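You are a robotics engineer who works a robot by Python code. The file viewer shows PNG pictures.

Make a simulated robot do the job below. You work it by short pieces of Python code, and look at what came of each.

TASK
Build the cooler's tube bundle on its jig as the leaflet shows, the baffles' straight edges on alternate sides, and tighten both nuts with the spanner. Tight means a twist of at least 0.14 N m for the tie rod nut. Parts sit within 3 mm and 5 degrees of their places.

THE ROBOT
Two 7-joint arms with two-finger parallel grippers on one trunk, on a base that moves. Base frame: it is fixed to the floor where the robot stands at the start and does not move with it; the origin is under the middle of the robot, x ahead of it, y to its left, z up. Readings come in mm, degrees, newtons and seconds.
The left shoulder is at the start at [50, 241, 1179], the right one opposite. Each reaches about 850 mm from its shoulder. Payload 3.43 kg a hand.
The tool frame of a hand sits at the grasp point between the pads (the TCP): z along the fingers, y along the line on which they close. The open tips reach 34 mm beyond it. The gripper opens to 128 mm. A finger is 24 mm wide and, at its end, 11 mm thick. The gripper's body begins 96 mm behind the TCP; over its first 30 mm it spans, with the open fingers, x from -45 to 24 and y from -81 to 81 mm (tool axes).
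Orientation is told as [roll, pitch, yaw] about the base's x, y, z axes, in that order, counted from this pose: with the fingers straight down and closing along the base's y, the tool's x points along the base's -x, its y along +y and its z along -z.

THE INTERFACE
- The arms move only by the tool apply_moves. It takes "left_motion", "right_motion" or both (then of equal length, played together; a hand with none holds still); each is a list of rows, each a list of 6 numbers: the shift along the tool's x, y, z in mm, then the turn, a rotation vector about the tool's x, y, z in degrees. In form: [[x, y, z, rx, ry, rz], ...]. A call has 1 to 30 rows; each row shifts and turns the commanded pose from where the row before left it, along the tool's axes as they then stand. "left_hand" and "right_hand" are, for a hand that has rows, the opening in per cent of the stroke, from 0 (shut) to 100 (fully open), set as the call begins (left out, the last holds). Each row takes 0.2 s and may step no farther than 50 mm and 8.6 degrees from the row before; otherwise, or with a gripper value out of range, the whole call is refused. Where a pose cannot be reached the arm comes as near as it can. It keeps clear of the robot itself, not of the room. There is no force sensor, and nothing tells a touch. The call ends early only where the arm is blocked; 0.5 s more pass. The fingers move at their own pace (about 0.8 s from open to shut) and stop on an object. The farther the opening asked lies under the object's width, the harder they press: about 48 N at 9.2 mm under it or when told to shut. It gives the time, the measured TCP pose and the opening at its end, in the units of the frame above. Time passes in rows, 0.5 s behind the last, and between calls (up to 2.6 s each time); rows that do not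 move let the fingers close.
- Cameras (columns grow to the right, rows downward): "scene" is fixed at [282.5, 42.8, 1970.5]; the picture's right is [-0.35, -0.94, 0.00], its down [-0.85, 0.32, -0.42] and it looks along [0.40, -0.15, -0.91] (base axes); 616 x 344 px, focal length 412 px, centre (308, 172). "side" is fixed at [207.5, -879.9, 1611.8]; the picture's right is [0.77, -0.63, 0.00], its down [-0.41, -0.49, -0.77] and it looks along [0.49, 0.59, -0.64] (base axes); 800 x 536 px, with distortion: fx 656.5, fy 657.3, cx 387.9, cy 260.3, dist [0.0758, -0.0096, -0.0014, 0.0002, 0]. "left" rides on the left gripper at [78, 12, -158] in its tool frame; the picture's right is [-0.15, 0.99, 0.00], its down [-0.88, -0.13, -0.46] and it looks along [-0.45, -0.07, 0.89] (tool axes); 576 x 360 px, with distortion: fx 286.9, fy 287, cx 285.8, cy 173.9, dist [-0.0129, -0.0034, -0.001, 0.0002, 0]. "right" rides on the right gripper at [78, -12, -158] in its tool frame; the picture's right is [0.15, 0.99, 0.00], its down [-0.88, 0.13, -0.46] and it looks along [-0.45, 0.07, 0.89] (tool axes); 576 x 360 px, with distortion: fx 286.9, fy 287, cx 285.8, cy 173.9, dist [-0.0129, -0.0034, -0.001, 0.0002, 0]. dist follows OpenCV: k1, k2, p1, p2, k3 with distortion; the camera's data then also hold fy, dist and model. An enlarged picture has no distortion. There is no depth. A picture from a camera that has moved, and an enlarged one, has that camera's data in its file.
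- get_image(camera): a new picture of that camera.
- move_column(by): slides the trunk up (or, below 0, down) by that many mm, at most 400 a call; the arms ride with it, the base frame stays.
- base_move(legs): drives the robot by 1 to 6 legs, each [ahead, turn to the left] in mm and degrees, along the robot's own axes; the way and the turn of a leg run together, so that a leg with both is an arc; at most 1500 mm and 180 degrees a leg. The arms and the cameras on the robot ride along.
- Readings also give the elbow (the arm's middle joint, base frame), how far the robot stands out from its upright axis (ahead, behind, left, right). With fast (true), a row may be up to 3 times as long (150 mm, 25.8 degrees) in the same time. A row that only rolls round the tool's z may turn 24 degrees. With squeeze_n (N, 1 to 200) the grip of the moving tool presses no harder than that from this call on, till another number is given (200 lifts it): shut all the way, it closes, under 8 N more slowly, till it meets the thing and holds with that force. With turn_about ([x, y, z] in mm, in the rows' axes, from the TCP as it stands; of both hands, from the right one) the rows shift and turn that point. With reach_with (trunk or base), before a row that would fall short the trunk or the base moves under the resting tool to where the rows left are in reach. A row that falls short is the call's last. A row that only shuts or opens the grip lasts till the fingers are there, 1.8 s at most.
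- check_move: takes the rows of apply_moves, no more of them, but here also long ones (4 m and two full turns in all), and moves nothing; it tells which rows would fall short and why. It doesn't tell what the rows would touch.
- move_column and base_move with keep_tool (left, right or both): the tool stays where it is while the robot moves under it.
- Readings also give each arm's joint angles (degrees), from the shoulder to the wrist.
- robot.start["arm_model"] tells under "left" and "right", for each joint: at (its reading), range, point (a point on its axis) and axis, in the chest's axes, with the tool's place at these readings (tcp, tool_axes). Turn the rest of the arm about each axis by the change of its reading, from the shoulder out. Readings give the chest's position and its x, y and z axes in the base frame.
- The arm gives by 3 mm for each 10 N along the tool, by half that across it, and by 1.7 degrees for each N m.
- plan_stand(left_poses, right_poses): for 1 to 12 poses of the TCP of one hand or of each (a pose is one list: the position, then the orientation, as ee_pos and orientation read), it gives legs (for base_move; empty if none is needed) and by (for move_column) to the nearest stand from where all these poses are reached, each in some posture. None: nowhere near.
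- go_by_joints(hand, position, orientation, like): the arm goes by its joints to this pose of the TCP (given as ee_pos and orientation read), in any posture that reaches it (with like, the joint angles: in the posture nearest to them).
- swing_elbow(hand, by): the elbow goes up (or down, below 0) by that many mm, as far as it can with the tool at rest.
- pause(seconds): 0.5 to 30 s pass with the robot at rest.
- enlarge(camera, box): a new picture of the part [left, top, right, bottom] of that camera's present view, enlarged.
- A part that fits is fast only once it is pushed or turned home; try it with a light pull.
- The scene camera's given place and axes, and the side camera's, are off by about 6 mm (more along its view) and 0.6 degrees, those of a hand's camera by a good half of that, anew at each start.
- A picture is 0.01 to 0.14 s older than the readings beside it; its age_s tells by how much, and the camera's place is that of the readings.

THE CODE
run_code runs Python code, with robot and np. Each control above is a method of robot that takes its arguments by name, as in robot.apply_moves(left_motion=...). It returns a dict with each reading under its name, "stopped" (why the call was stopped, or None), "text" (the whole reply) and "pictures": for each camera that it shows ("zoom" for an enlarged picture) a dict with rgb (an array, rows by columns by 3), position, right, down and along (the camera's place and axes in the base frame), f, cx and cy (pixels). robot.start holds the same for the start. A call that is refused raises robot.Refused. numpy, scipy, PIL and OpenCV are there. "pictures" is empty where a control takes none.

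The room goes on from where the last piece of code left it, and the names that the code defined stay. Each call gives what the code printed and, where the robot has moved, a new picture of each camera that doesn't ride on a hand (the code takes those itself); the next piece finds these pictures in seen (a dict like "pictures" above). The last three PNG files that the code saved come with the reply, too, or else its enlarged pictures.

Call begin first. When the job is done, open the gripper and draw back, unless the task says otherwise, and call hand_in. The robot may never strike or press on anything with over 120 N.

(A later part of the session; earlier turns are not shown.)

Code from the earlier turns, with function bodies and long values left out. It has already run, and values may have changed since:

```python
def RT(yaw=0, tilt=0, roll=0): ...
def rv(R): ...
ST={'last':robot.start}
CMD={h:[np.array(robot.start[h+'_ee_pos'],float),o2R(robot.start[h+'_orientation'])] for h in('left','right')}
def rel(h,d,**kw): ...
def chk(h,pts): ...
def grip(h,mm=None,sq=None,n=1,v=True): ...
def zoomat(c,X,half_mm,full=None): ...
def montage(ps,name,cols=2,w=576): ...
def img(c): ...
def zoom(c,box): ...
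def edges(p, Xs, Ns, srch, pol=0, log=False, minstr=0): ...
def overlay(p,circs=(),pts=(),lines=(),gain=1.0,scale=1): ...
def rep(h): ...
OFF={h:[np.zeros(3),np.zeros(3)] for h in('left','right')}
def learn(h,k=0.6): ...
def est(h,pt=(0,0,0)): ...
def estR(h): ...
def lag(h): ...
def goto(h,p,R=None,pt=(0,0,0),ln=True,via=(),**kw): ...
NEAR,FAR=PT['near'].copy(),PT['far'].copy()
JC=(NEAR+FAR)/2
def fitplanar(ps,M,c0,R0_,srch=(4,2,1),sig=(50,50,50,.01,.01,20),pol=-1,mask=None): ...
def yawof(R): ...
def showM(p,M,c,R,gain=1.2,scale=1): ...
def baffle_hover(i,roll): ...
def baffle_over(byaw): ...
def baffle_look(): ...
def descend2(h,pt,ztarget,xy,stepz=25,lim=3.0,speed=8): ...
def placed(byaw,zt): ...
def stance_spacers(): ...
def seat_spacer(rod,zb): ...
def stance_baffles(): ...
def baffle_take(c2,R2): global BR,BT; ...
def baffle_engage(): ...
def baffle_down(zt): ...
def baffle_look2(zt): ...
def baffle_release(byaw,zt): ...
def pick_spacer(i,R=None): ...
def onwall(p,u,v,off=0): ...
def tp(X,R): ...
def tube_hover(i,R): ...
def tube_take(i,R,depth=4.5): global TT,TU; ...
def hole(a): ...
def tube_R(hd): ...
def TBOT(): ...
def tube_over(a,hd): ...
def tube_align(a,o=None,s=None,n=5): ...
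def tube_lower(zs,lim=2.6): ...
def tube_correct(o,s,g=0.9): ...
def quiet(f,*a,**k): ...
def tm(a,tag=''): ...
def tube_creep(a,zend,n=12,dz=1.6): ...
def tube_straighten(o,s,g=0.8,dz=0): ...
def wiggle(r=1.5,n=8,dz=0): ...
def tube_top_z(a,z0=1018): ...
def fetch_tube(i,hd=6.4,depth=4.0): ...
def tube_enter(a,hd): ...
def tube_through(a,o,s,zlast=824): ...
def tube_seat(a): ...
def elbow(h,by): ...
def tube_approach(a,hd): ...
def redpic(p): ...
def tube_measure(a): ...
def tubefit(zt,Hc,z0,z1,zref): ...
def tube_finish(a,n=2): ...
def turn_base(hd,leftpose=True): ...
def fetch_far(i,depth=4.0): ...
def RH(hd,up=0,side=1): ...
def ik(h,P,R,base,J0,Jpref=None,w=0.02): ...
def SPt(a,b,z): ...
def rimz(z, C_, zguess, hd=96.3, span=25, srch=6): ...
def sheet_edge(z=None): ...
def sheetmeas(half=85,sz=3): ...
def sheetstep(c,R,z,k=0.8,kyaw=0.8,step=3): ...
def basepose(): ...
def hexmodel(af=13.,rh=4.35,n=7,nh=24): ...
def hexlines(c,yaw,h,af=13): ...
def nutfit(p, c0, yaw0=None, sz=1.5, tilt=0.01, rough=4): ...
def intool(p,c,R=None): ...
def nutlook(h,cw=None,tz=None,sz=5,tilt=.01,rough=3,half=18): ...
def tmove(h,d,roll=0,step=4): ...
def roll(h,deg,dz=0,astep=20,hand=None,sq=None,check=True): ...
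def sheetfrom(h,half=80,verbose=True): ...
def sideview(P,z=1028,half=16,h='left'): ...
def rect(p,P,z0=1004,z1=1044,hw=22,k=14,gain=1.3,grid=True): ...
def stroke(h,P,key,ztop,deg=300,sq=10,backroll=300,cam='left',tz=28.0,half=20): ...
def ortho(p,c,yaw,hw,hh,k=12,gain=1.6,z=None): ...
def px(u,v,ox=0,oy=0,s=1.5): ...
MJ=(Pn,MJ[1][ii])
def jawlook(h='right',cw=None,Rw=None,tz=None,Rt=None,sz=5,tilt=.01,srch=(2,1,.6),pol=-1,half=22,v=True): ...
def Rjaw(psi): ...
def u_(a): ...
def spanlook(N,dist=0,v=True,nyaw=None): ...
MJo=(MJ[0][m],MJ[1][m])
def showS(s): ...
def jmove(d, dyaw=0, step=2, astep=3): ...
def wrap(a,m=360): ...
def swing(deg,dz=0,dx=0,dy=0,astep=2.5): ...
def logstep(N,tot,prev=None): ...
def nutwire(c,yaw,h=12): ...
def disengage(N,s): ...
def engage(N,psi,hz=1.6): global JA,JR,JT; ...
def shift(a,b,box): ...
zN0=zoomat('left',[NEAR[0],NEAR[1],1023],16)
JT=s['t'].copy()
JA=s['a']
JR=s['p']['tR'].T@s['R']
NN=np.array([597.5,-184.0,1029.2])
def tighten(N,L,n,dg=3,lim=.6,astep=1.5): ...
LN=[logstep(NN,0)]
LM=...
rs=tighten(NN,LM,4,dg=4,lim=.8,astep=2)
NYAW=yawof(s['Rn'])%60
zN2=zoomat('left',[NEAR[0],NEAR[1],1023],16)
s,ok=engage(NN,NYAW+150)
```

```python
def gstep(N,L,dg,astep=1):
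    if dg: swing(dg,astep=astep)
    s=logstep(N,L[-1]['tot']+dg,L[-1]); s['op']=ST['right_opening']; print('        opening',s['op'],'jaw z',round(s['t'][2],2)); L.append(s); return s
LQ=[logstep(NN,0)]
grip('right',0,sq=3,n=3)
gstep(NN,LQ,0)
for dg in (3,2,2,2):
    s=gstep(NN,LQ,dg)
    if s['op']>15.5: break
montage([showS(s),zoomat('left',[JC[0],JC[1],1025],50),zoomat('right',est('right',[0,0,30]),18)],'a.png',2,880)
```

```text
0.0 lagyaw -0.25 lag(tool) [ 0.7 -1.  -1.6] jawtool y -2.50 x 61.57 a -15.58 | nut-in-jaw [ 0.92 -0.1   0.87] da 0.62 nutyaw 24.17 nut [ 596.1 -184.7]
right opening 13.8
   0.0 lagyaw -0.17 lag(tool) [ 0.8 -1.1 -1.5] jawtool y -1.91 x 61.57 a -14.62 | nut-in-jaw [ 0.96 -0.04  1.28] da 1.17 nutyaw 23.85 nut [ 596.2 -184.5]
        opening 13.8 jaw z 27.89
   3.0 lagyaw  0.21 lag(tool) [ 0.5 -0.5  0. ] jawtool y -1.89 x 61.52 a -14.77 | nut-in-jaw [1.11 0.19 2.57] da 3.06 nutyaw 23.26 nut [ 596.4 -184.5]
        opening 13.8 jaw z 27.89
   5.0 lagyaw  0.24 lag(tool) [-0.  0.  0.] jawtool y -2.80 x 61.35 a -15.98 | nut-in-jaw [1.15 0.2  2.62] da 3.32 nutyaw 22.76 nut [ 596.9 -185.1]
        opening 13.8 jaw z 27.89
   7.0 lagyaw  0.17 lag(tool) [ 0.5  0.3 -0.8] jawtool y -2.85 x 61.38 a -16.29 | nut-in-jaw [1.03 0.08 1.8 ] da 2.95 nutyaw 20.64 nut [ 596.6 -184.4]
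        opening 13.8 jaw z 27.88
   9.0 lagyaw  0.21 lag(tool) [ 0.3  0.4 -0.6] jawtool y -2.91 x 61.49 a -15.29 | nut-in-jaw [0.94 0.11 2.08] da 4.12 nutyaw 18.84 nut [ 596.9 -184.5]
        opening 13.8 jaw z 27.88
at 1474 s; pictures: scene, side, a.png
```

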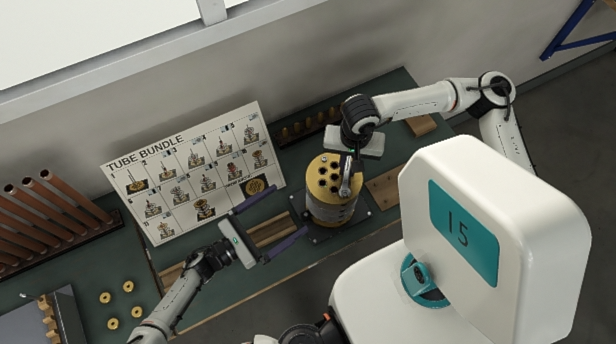

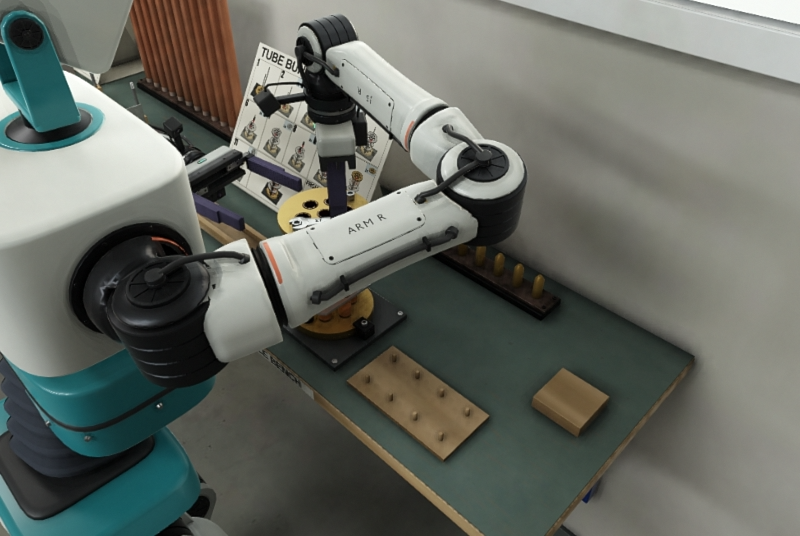

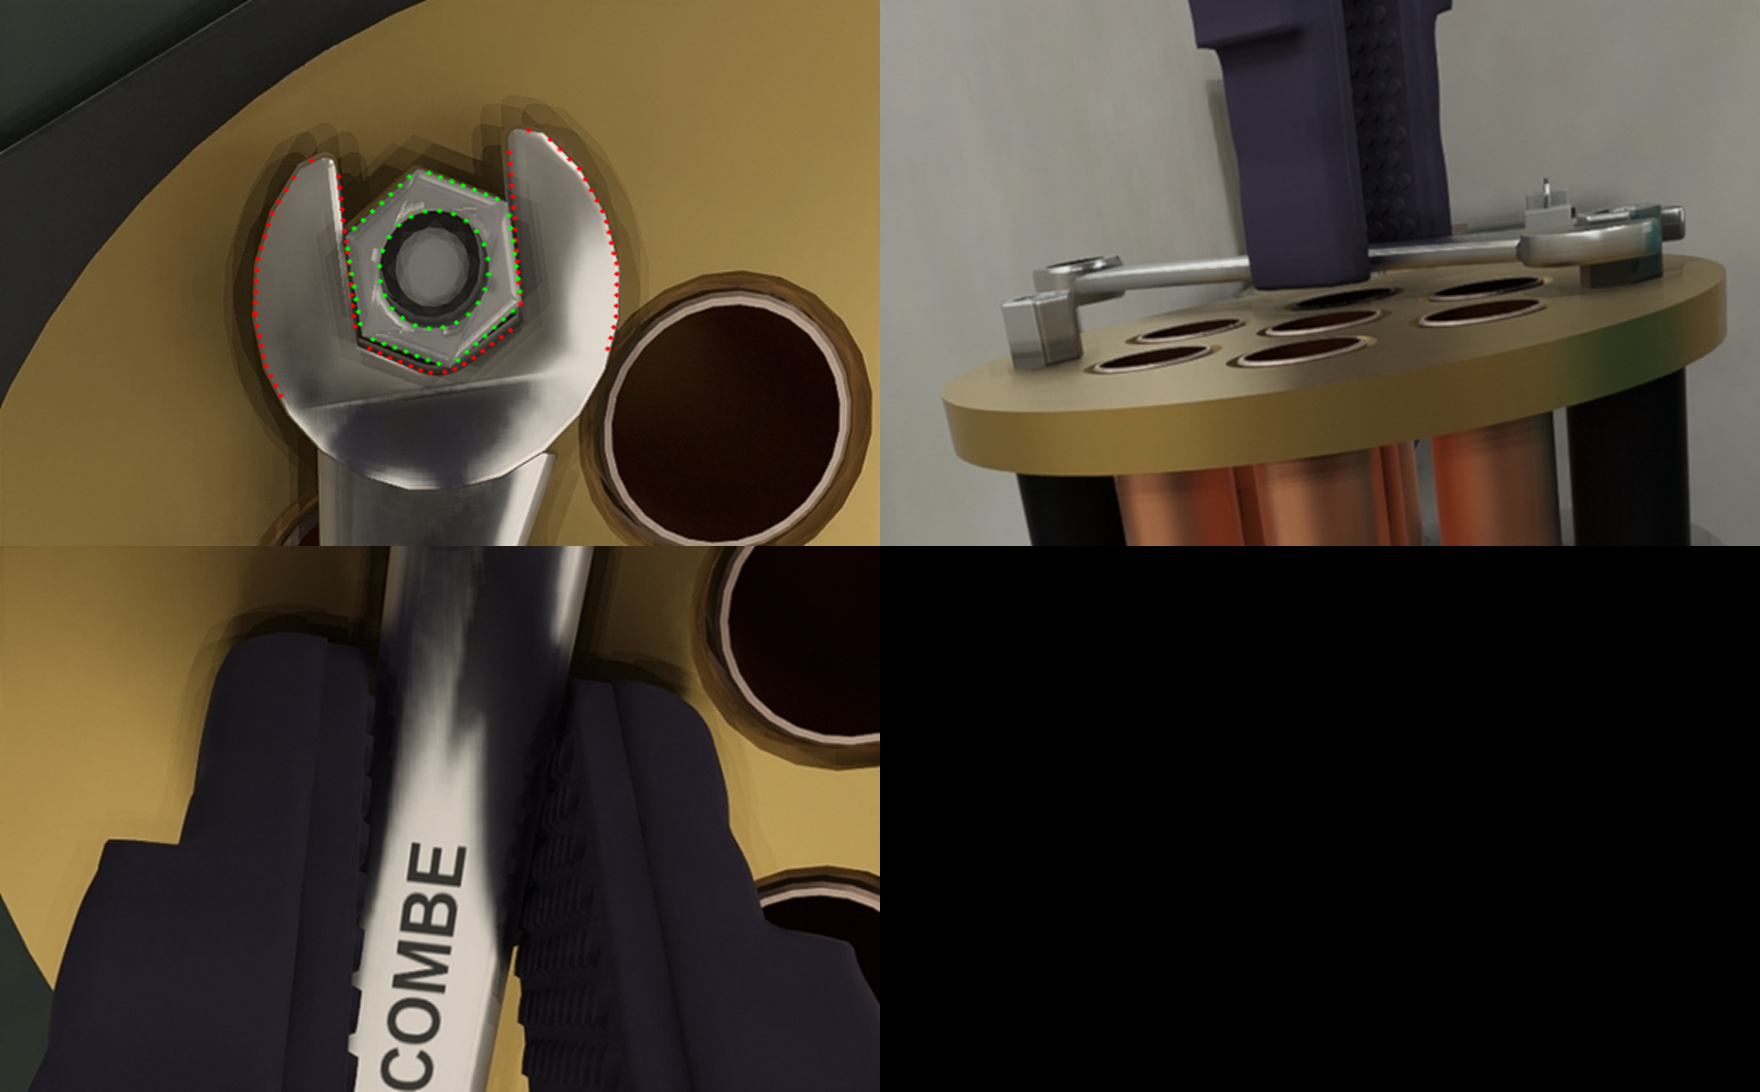

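```python
for F in (1.5,1.0):
    grip('right',0,sq=F,n=2)
    for dg in (2,2):
        s=gstep(NN,LQ,dg)
        if s['op']>15.5: break
    if s['op']>14.5: break
montage([showS(s),zoomat('left',[JC[0],JC[1],1025],50),zoomat('right',est('right',[0,0,30]),18)],'a.png',2,880)
```

```text
right opening 13.8
  11.0 lagyaw  0.16 lag(tool) [ 0.3  0.4 -1.3] jawtool y -3.03 x 61.44 a -16.39 | nut-in-jaw [0.98 0.01 0.94] da 3.15 nutyaw 16.92 nut [ 596.6 -184.5]
        opening 13.9 jaw z 27.89
  13.0 lagyaw  0.19 lag(tool) [ 0.4  0.1 -1.5] jawtool y -2.97 x 61.53 a -15.24 | nut-in-jaw [0.9  0.07 0.84] da 4.11 nutyaw 14.77 nut [ 596.4 -184.6]
        opening 13.9 jaw z 27.89
right opening 13.9
  15.0 lagyaw  0.03 lag(tool) [ 0.4  1.4 -0.9] jawtool y -3.11 x 61.39 a -16.17 | nut-in-jaw [1.   0.14 1.84] da 3.48 nutyaw 12.90 nut [ 597.3 -183.9]
        opening 13.9 jaw z 27.89
  17.0 lagyaw  0.24 lag(tool) [-0.1  1.1 -0.4] jawtool y -3.29 x 61.38 a -16.51 | nut-in-jaw [1.02 0.05 1.86] da 3.23 nutyaw 11.20 nut [ 597.2 -184.5]
        opening 13.8 jaw z 27.88
at 1478 s; pictures: scene, side, a.png
```

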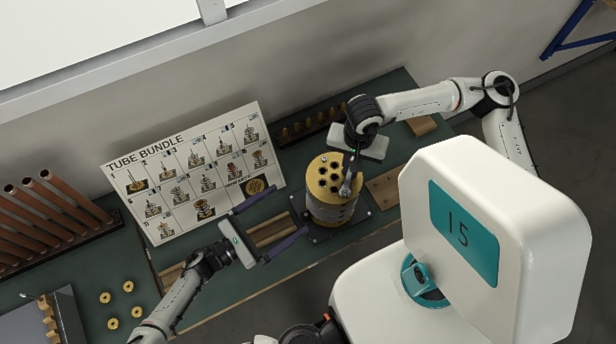

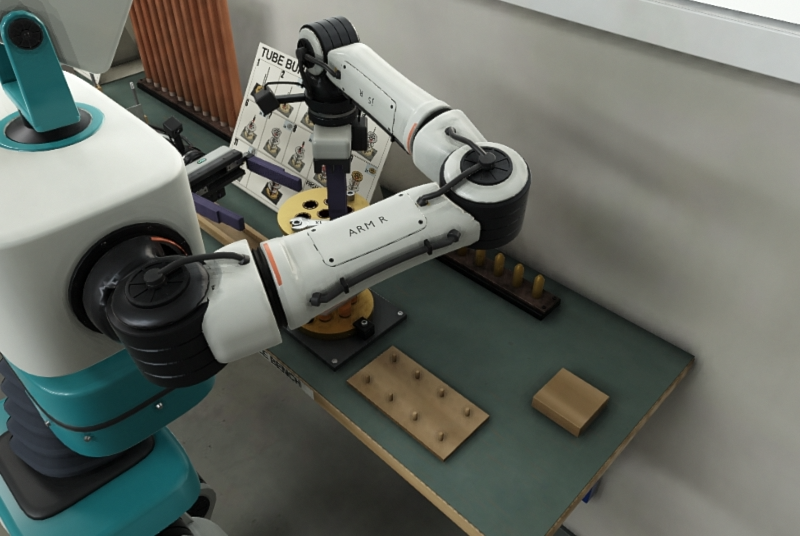

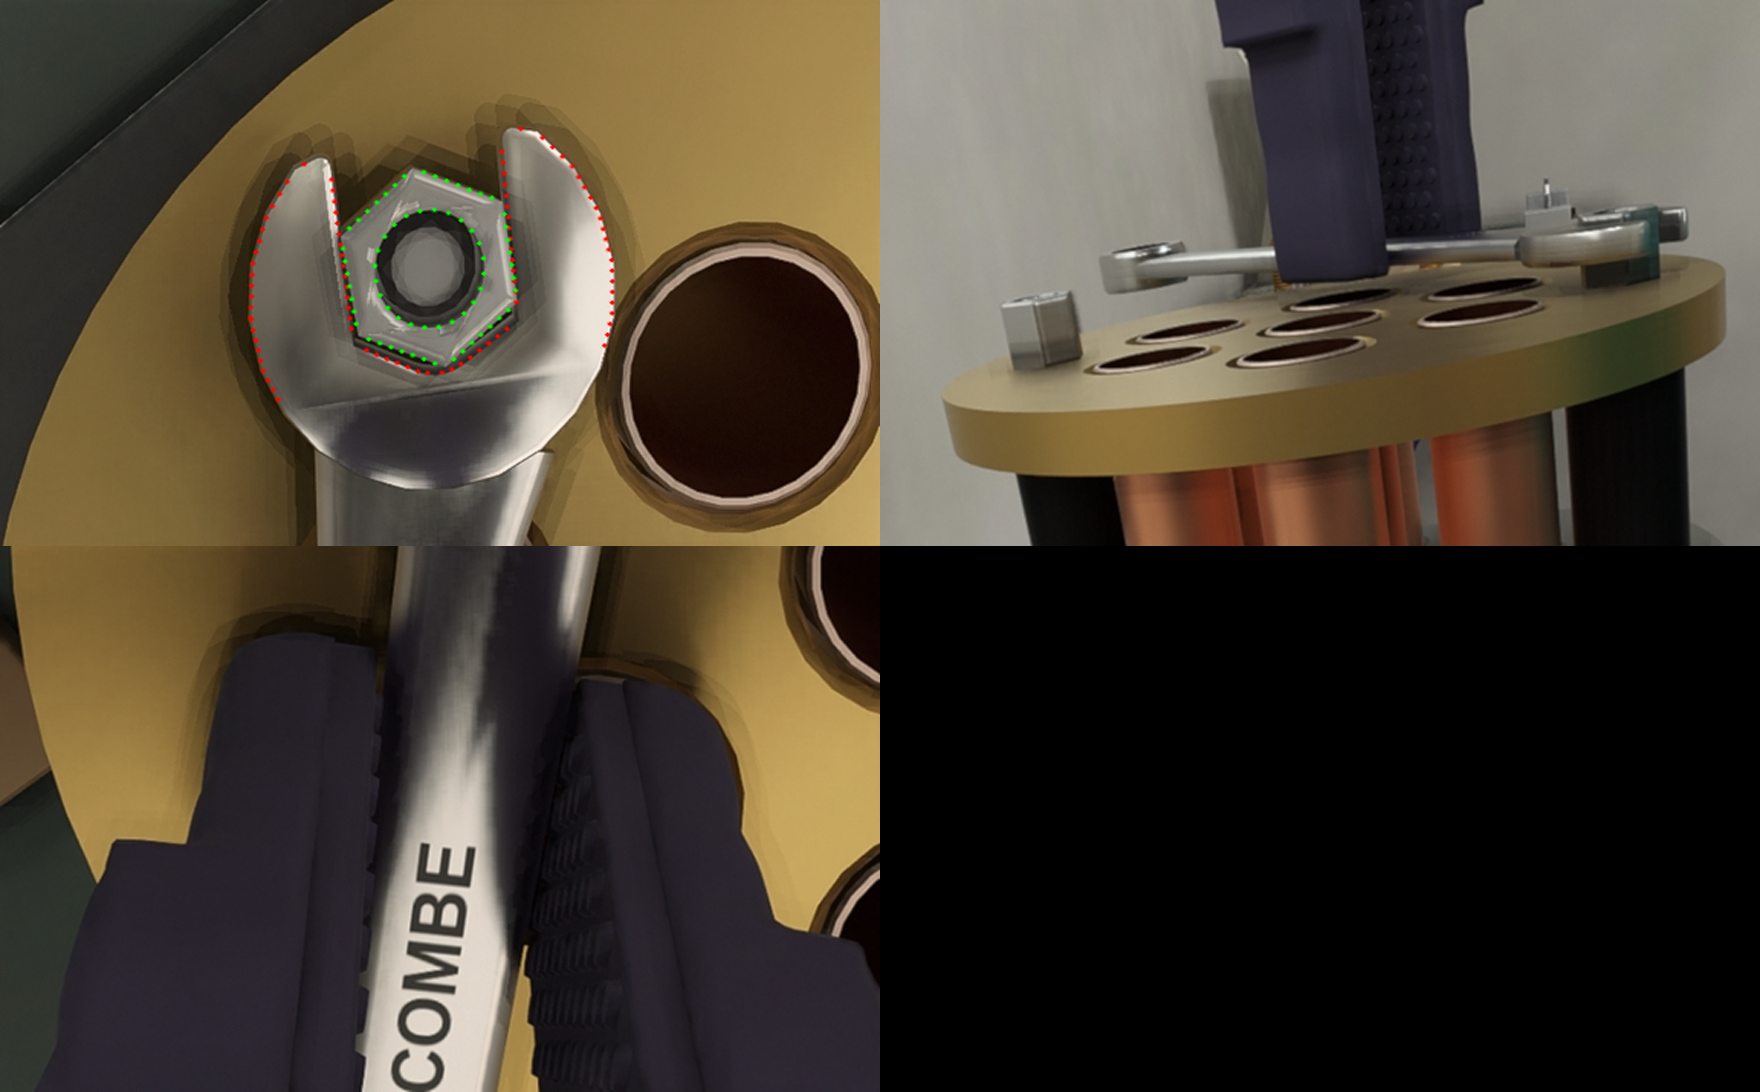

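```python
swing(-1.5,astep=1)
def st_(tag):
    f=img('right'); cp,cR=CMD['right']; dl=cR.T@(f['tp']-cp-OFF['right'][0]); dth=rv(f['tR']@cR.T)-OFF['right'][1]
    print(tag,'opening',ST['right_opening'],'lagyaw',round(dth[2],2),'lag',dl.round(1))
st_('start'); ims=[zoom('right',[235,110,345,179])]
for i in range(3):
    roll('right',2,astep=1,check=False); st_(f'skew {2*(i+1)}')
ims.append(zoom('right',[235,110,345,179])); ims.append(zoomat('right',NN,22))
roll('right',-6,astep=1,check=False); st_('back')
ims.append(zoom('right',[235,110,345,179]))
montage(ims,'a.png',2,800)
```

```text
start opening 13.7 lagyaw -0.31 lag [-0.5 -0.7 -0.8]
skew 2 opening 13.8 lagyaw 0.06 lag [ 0.3 -0.8 -0.1]
skew 4 opening 14.9 lagyaw 0.05 lag [-0.2 -1.3 -0.8]
skew 6 opening 15.6 lagyaw 0.15 lag [-0.3 -1.2 -1.4]
back opening 13.7 lagyaw 0.04 lag [ 1.   0.1 -2.1]
at 1484 s; pictures: scene, side, a.png
```

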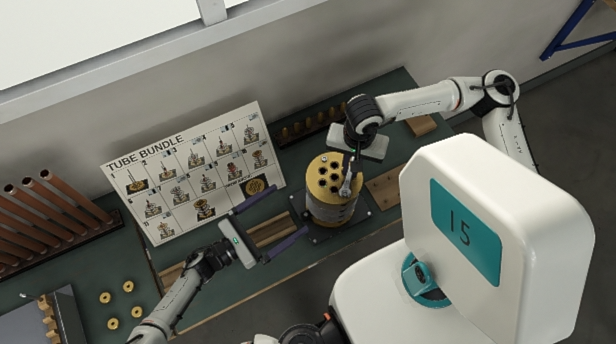

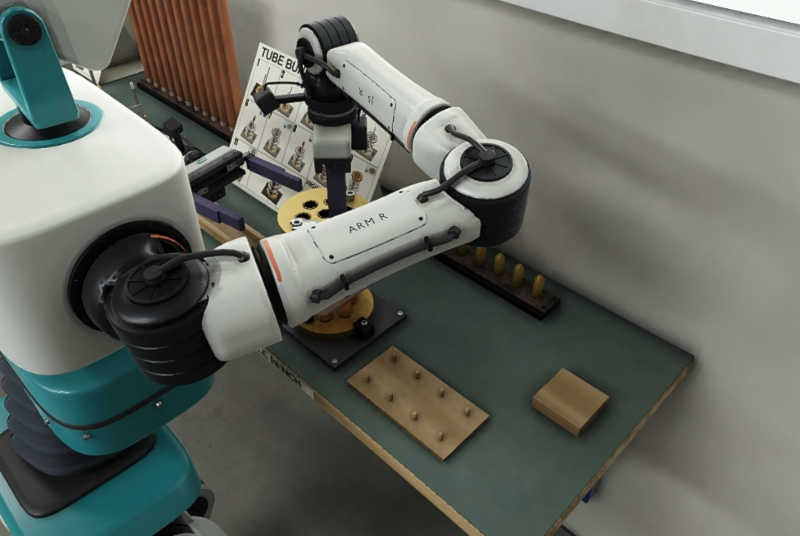

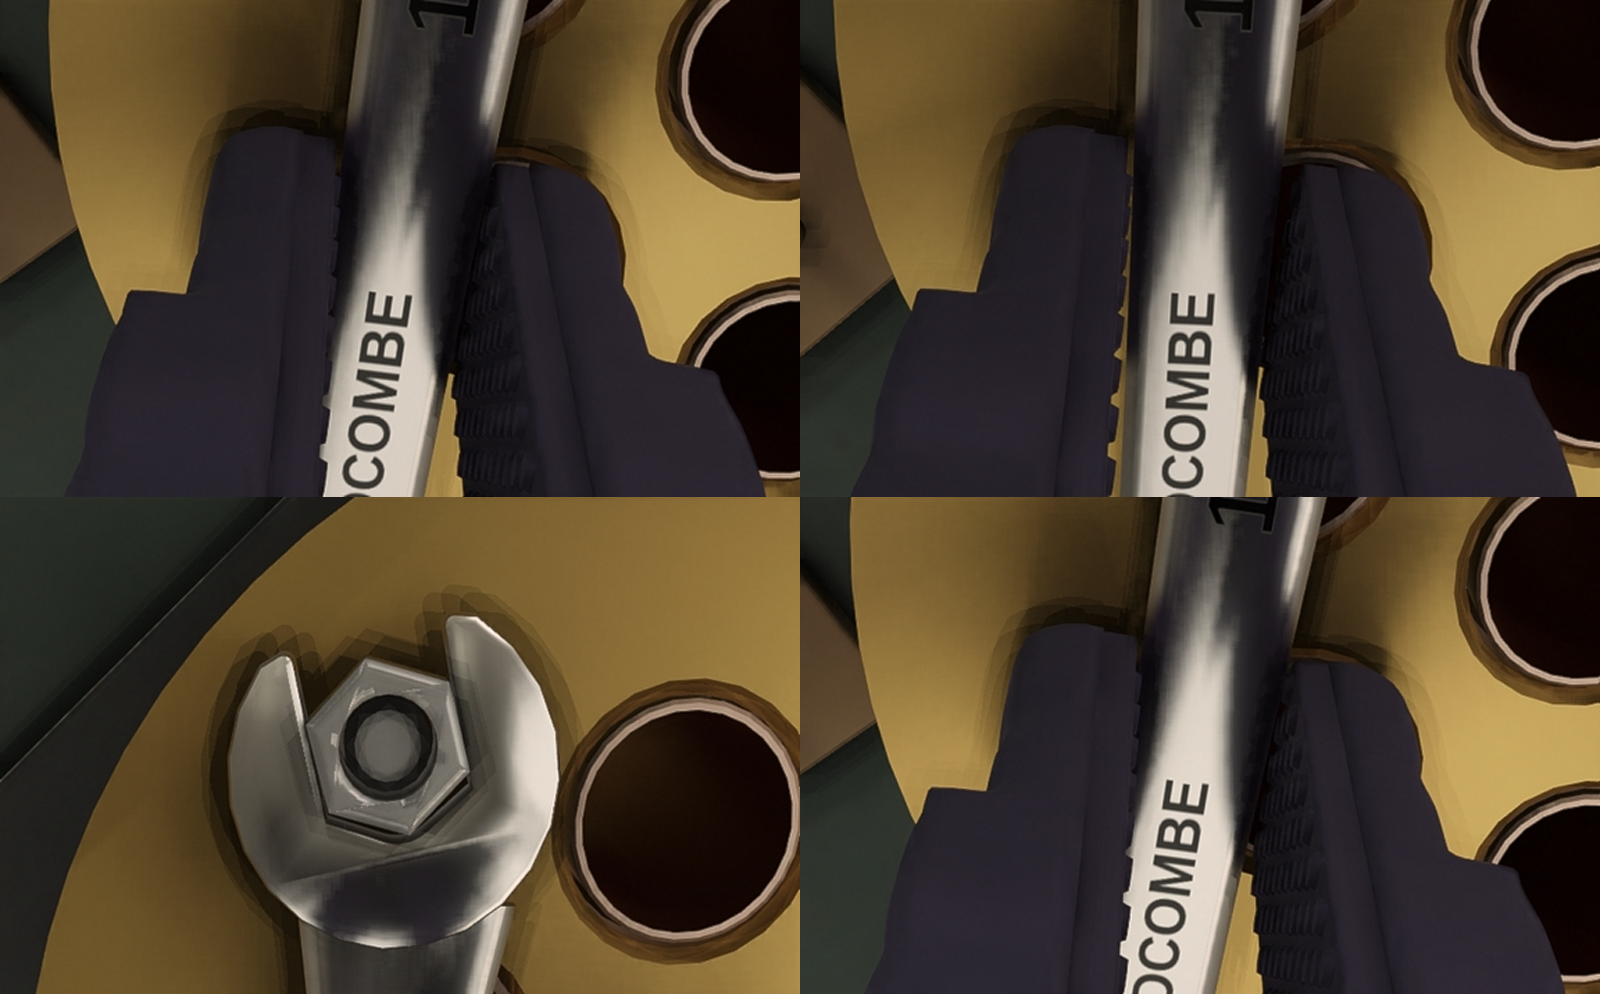

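```python
gstep(NN,LQ,0)
for i in range(5):
    s=gstep(NN,LQ,4,astep=.5)
    if s['op']>15.0: break
print(yawof(estR('right')))
montage([showS(s),zoomat('left',[JC[0],JC[1],1025],50)],'a.png',2,880)
```

```text
17.0 lagyaw  0.04 lag(tool) [ 1.   0.1 -2.1] jawtool y -1.99 x 60.83 a -15.03 | nut-in-jaw [ 1.12 -0.06  0.45] da 2.66 nutyaw 10.46 nut [ 597.  -183.7]
        opening 13.7 jaw z 27.9
  21.0 lagyaw  0.11 lag(tool) [-0.1  0.6 -1.6] jawtool y -3.27 x 61.04 a -16.61 | nut-in-jaw [1.19 0.01 1.19] da 3.29 nutyaw 8.72 nut [ 597.3 -185. ]
        opening 14.0 jaw z 27.9
  25.0 lagyaw -0.01 lag(tool) [ 1.   1.1 -0.9] jawtool y -3.49 x 60.73 a -17.02 | nut-in-jaw [1.23 0.02 1.56] da 3.00 nutyaw 4.73 nut [ 596.8 -184.1]
        opening 14.0 jaw z 27.9
  29.0 lagyaw  0.32 lag(tool) [ 0.5  1.2 -0.9] jawtool y -3.25 x 60.73 a -16.84 | nut-in-jaw [1.21 0.04 1.76] da 3.05 nutyaw 0.93 nut [ 597.2 -184.5]
        opening 14.0 jaw z 27.89
  33.0 lagyaw  0.40 lag(tool) [ 0.4  1.3 -0.9] jawtool y -3.36 x 62.40 a -14.83 | nut-in-jaw [-0.67  0.83  1.83] da 5.48 nutyaw 57.43 nut [ 597.3 -185. ]
        opening 14.1 jaw z 27.89
  37.0 lagyaw  0.20 lag(tool) [ 1.1  1.4 -1.1] jawtool y -3.39 x 62.28 a -15.27 | nut-in-jaw [-0.55  0.89  1.52] da 5.16 nutyaw 53.35 nut [ 597.  -184.4]
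        opening 14.1 jaw z 27.9
122.7222793887531
at 1493 s; pictures: scene, side, a.png
```

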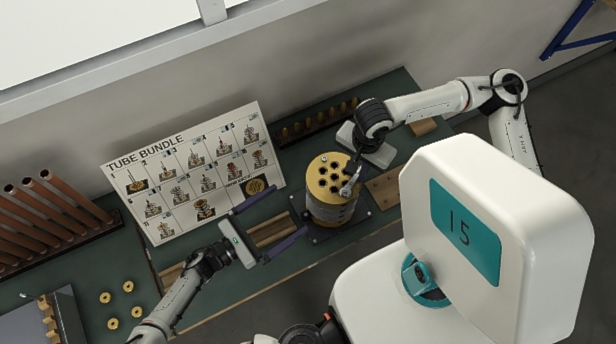

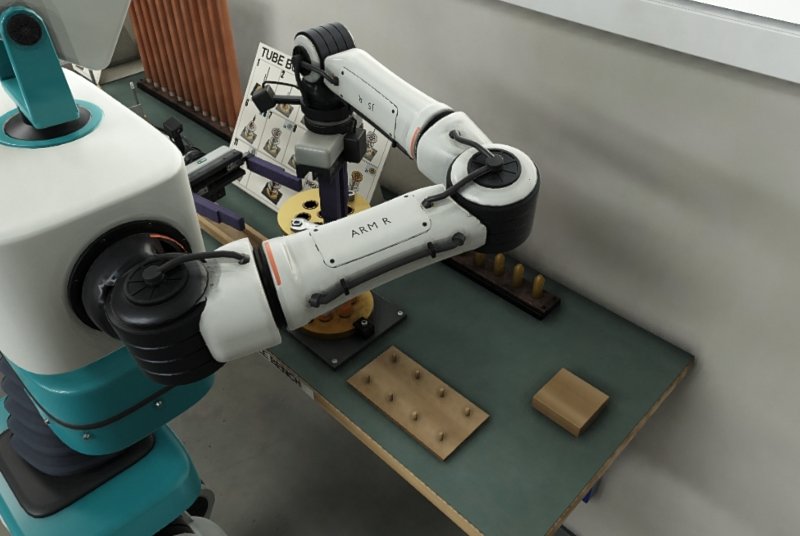

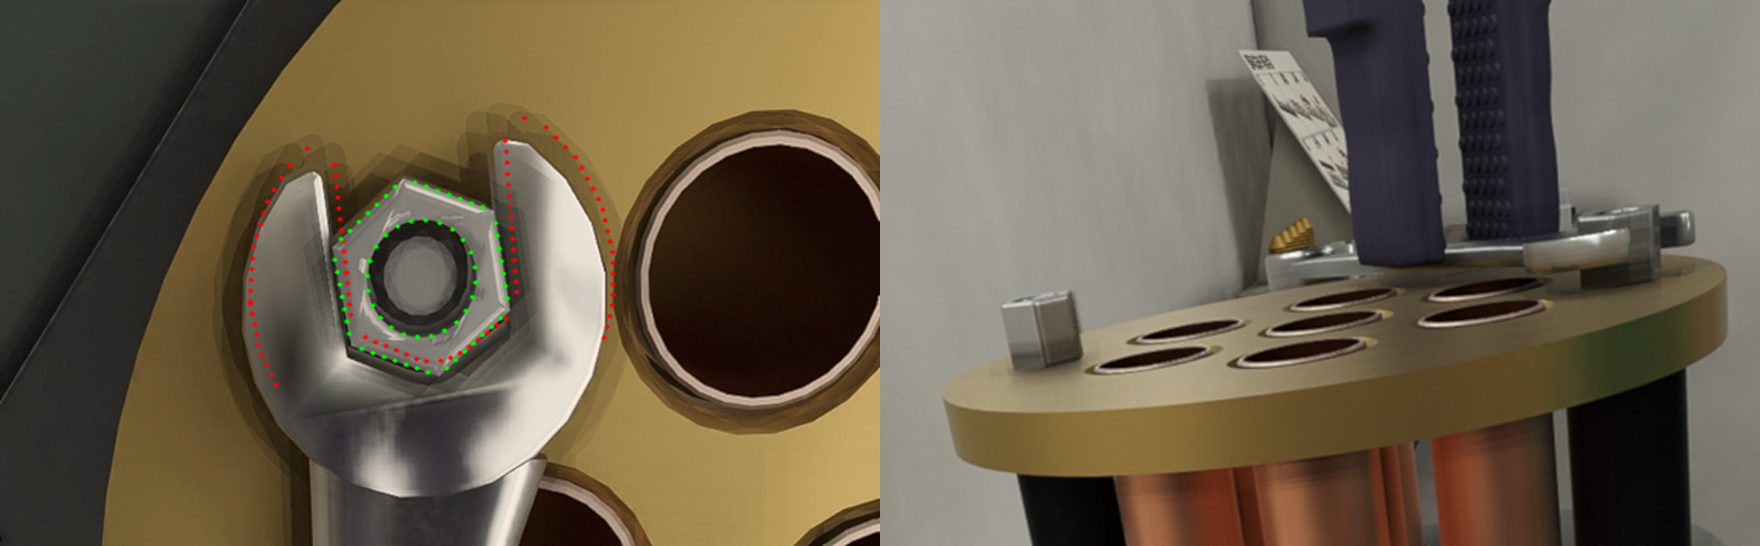

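```python
swing(-2,astep=1)
grip('right',0,sq=20,n=2); grip('right',0,sq=200,n=3)
def rejaw(v=True):
    global JT,JR,JA
    f=img('right'); cj=f['tp']+f['tR']@JT; Rj=f['tR']@JR; p=zoomat('right',cj,22,full=f); best=None
    for dx in (-1.5,0,1.5):
      for dy in (-1,0,1):
        c,R,q=fitplanar([p],MJo,cj+Rj@[dx,dy,0],Rj,srch=(1.2,.7,.4),sig=(50,50,2,.01,.01,20),pol=0)
        Xs=c+MJo[0]@R.T; uv,idx,stg=edges(p,Xs,MJo[1]@R.T,.3,0); sc=stg.sum()
        if best is None or sc>best[0]: best=(sc,c,R,q)
    sc,c,R,q=best; t=intool(p,c); Rt_=p['tR'].T@R; a=np.degrees(np.arctan2(Rt_[1,0],Rt_[0,0]))
    print('jaw in tool',t.round(2),round(a,2),q); return p,c,R,t,a
p,c,R,t,a=rejaw()
cj=est('right',[0,0,30])
montage([showM(p,MJ,c,R),zoomat('left',cj+[-10,10,0],30),rect(zoomat('left',NN+[0,0,-4],22),NEAR,hw=30,z0=1008,z1=1042,k=12)],'a.png',2,880)
```

```text
right opening 14.0
right opening 13.4
jaw in tool [60.46 -2.93 27.81] -16.43 (0.05, 29)
at 1496 s; pictures: scene, side, a.png
```

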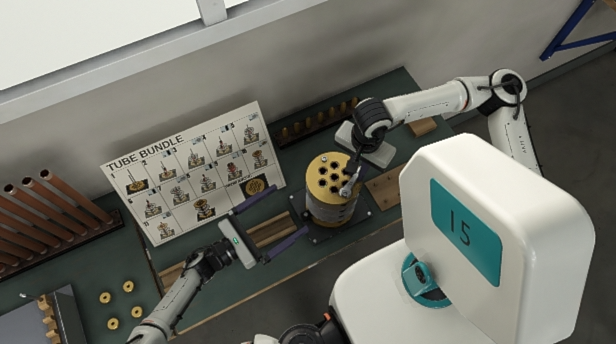

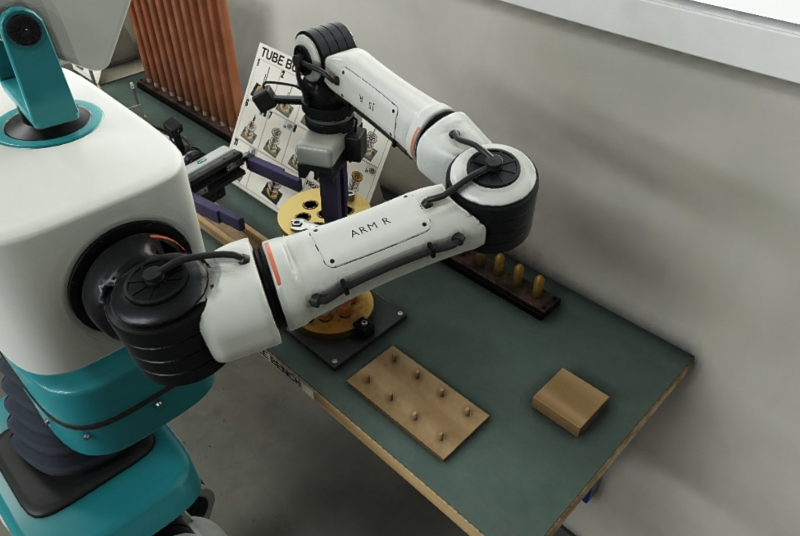

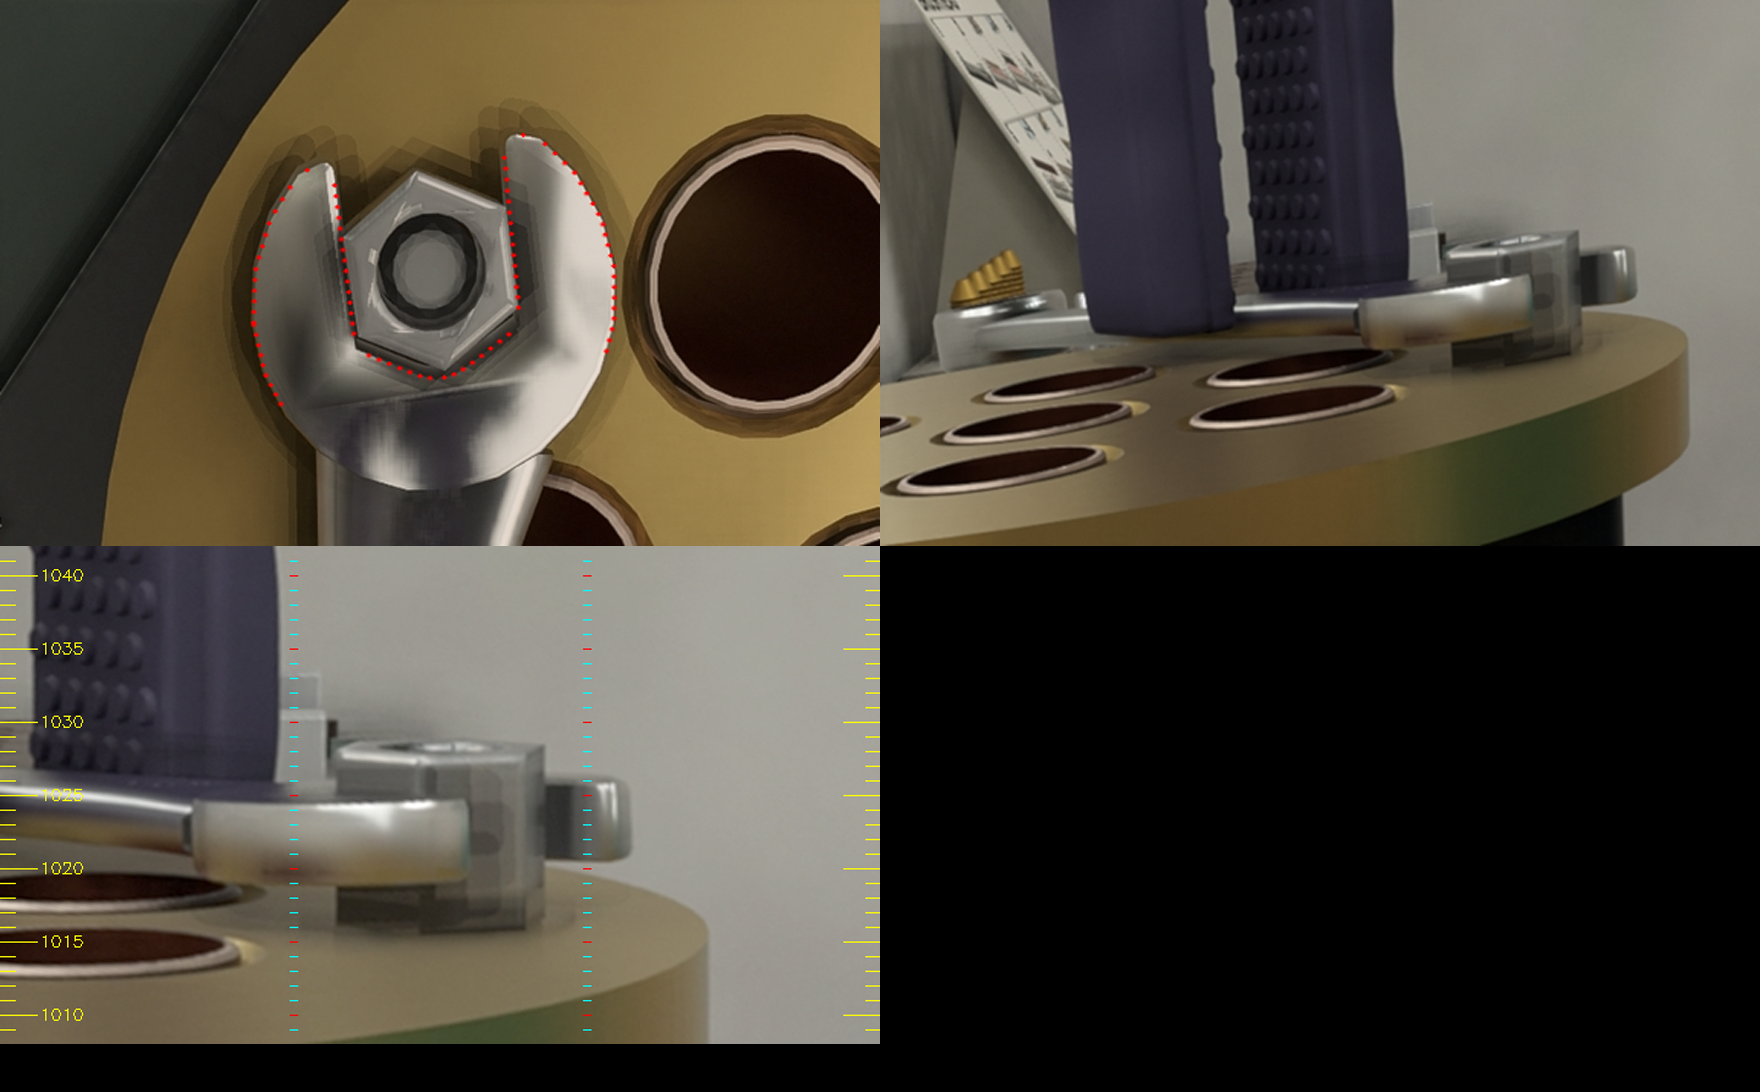

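```python
JT=t.copy(); JA=a; JR=p['tR'].T@R
f=img('right'); W=lambda v:f['tp']+f['tR']@np.array(v,float)
hd=np.radians(JA+15.2); hdir=np.array([np.cos(hd),np.sin(hd),0])
ringT=JT-150.3*hdir+[0,0,-3.0]
zl=zoomat('left',W((JT+ringT)/2),42)
up=np.array([0,0,1.])
im=overlay(zl,circs=[(W(ringT),10.2),(W(ringT+[0,0,9]),10.2),(W(JT),14.7),(W(JT+[0,0,6]),14.7)],pts=[W([x,y,34]) for x in (-12,12) for y in (-6.7,6.7)],gain=1.3,scale=2)
montage([im,img('right')],'a.png',1,1152)
```

```text
at 1496 s; pictures: a.png
```

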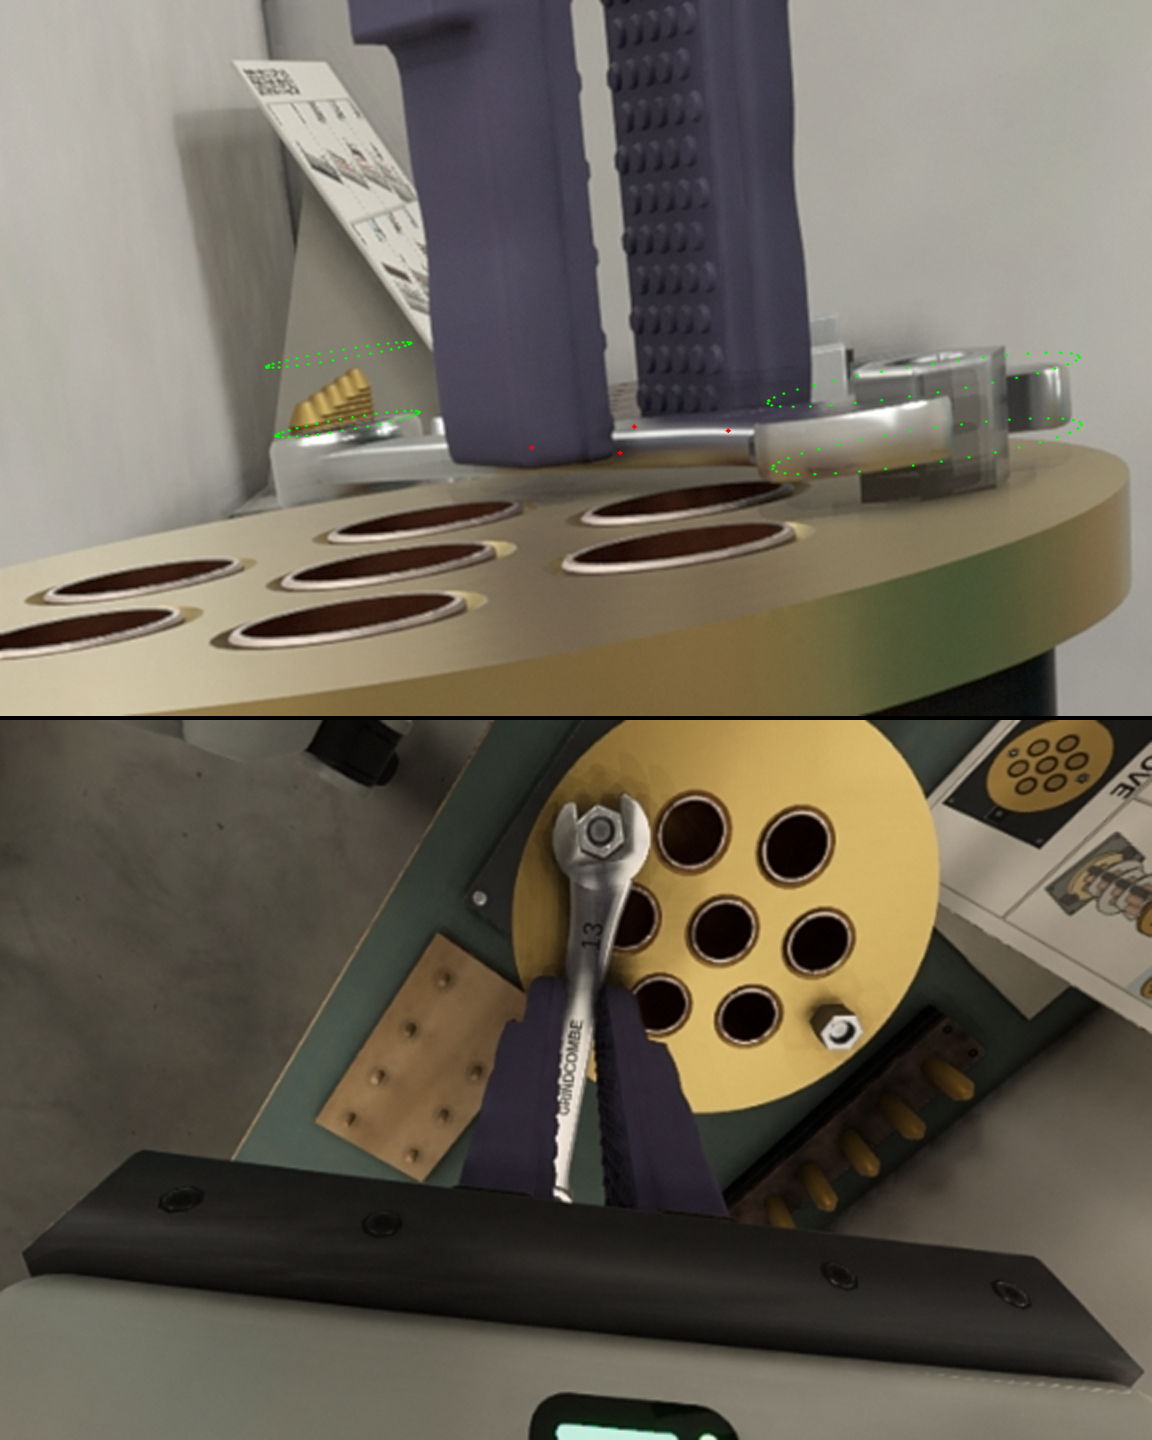

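```python
def spanpic():
    f=img('right'); W=lambda v:f['tp']+f['tR']@np.array(v,float)
    hd=np.radians(JA+15.2); hdir=np.array([np.cos(hd),np.sin(hd),0]); ringT=JT-150.3*hdir+[0,0,-3.0]
    zl=zoomat('left',W((JT+ringT)/2),55)
    return overlay(zl,circs=[(W(ringT),10.2),(W(ringT+[0,0,9]),10.2),(W(JT),14.7),(W(JT+[0,0,6]),14.7)],pts=[W([x,y,34]) for x in (-12,12) for y in (-6.7,6.7)],gain=1.3,scale=2)
grip('right',0,sq=2,n=2)
rel('right',[0,0,-1.2],step=.6,v=False); print(lag('right'))
grip('right',0,sq=25,n=3)
i1=spanpic()
rel('right',[0,0,4],step=1,v=False); print(lag('right'),ST['right_opening'])
i2=spanpic()
montage([i1,i2],'a.png',1,1152)
```

```text
right opening 14.0
(array([0.71, 1.75, 0.86]), array([-0.07, -0.08,  0.25]))
right opening 13.7
(array([ 1.29,  2.03, -0.8 ]), array([-0.32,  0.01,  0.54])) 13.7
at 1499 s; pictures: scene, side, a.png
```

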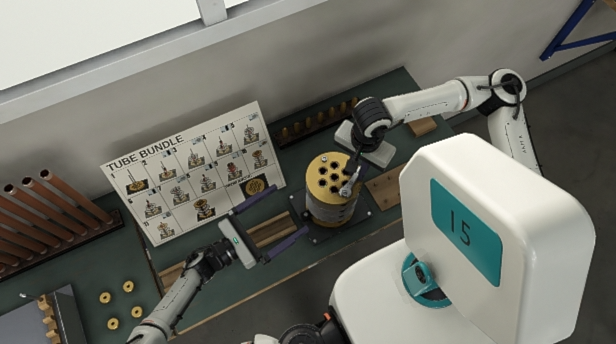

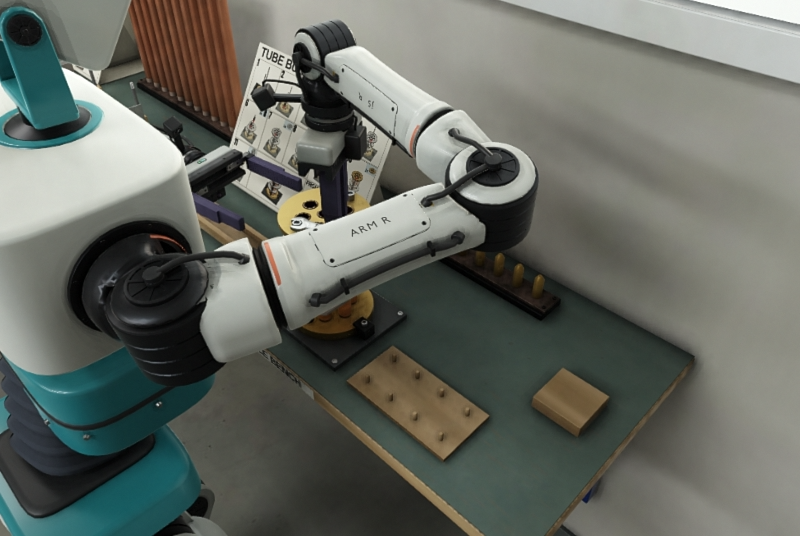

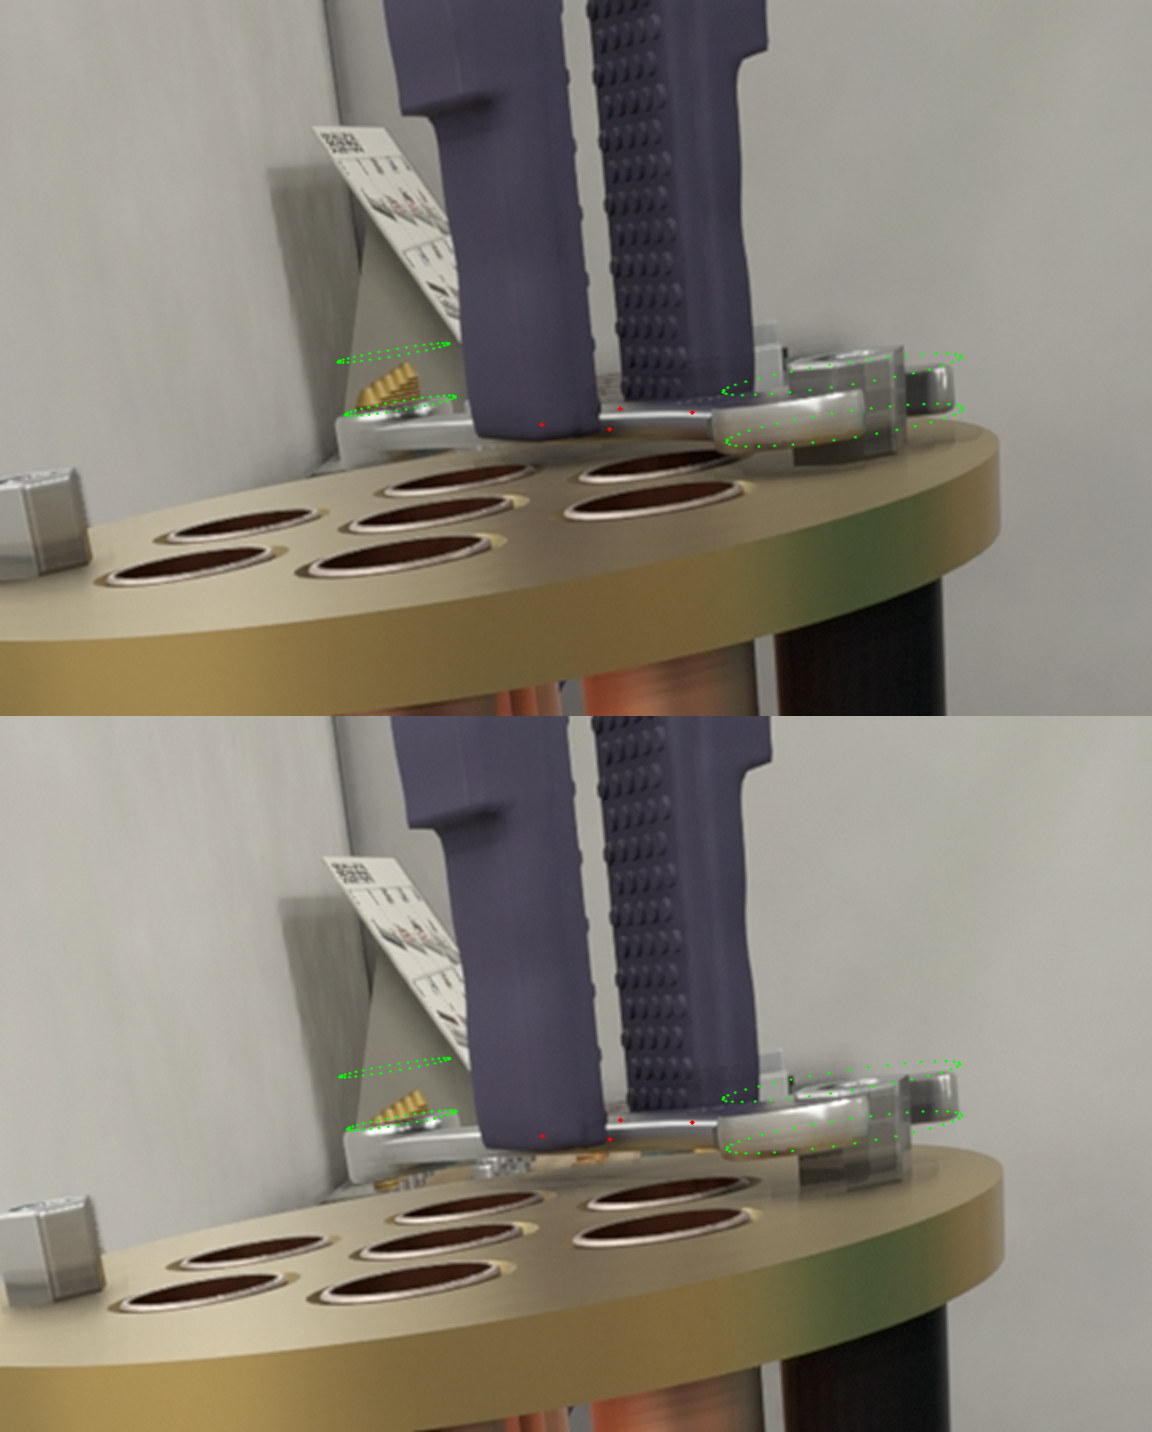

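```python
rel('right',[0,0,7],step=1.5,v=False)
rel('right',[-6,14,11],step=4,v=False)
learn('right')
zt=est('right')[2]; print(zt)
hd_off=JA+15.2  # handle heading relative to tool x (about tool z)
RS=RT(186.45+hd_off+180,0,0)
PS=np.array([NN[0],NN[1],0])+u_(6.45)*40.5; PS[2]=zt
goto('right',PS,RS,step=6,astep=4); rep('right')
p,c,R,t,a=rejaw()
montage([spanpic(),img('right')],'a.png',1,1152)
```

```text
1076.2210839824893
right at [ 638.  -179.4 1077.1] [-0.2  0.2  5.3] err [ 2.33  0.01 -1.48] [0.05 0.32 0.28] open 13.7 J [101, 14, -81, 99, -78, 100, -94] elb [624, -472, 1262]
jaw in tool [60.54 -2.69 27.86] -15.19 (0.03, 35)
at 1508 s; pictures: scene, side, a.png
```

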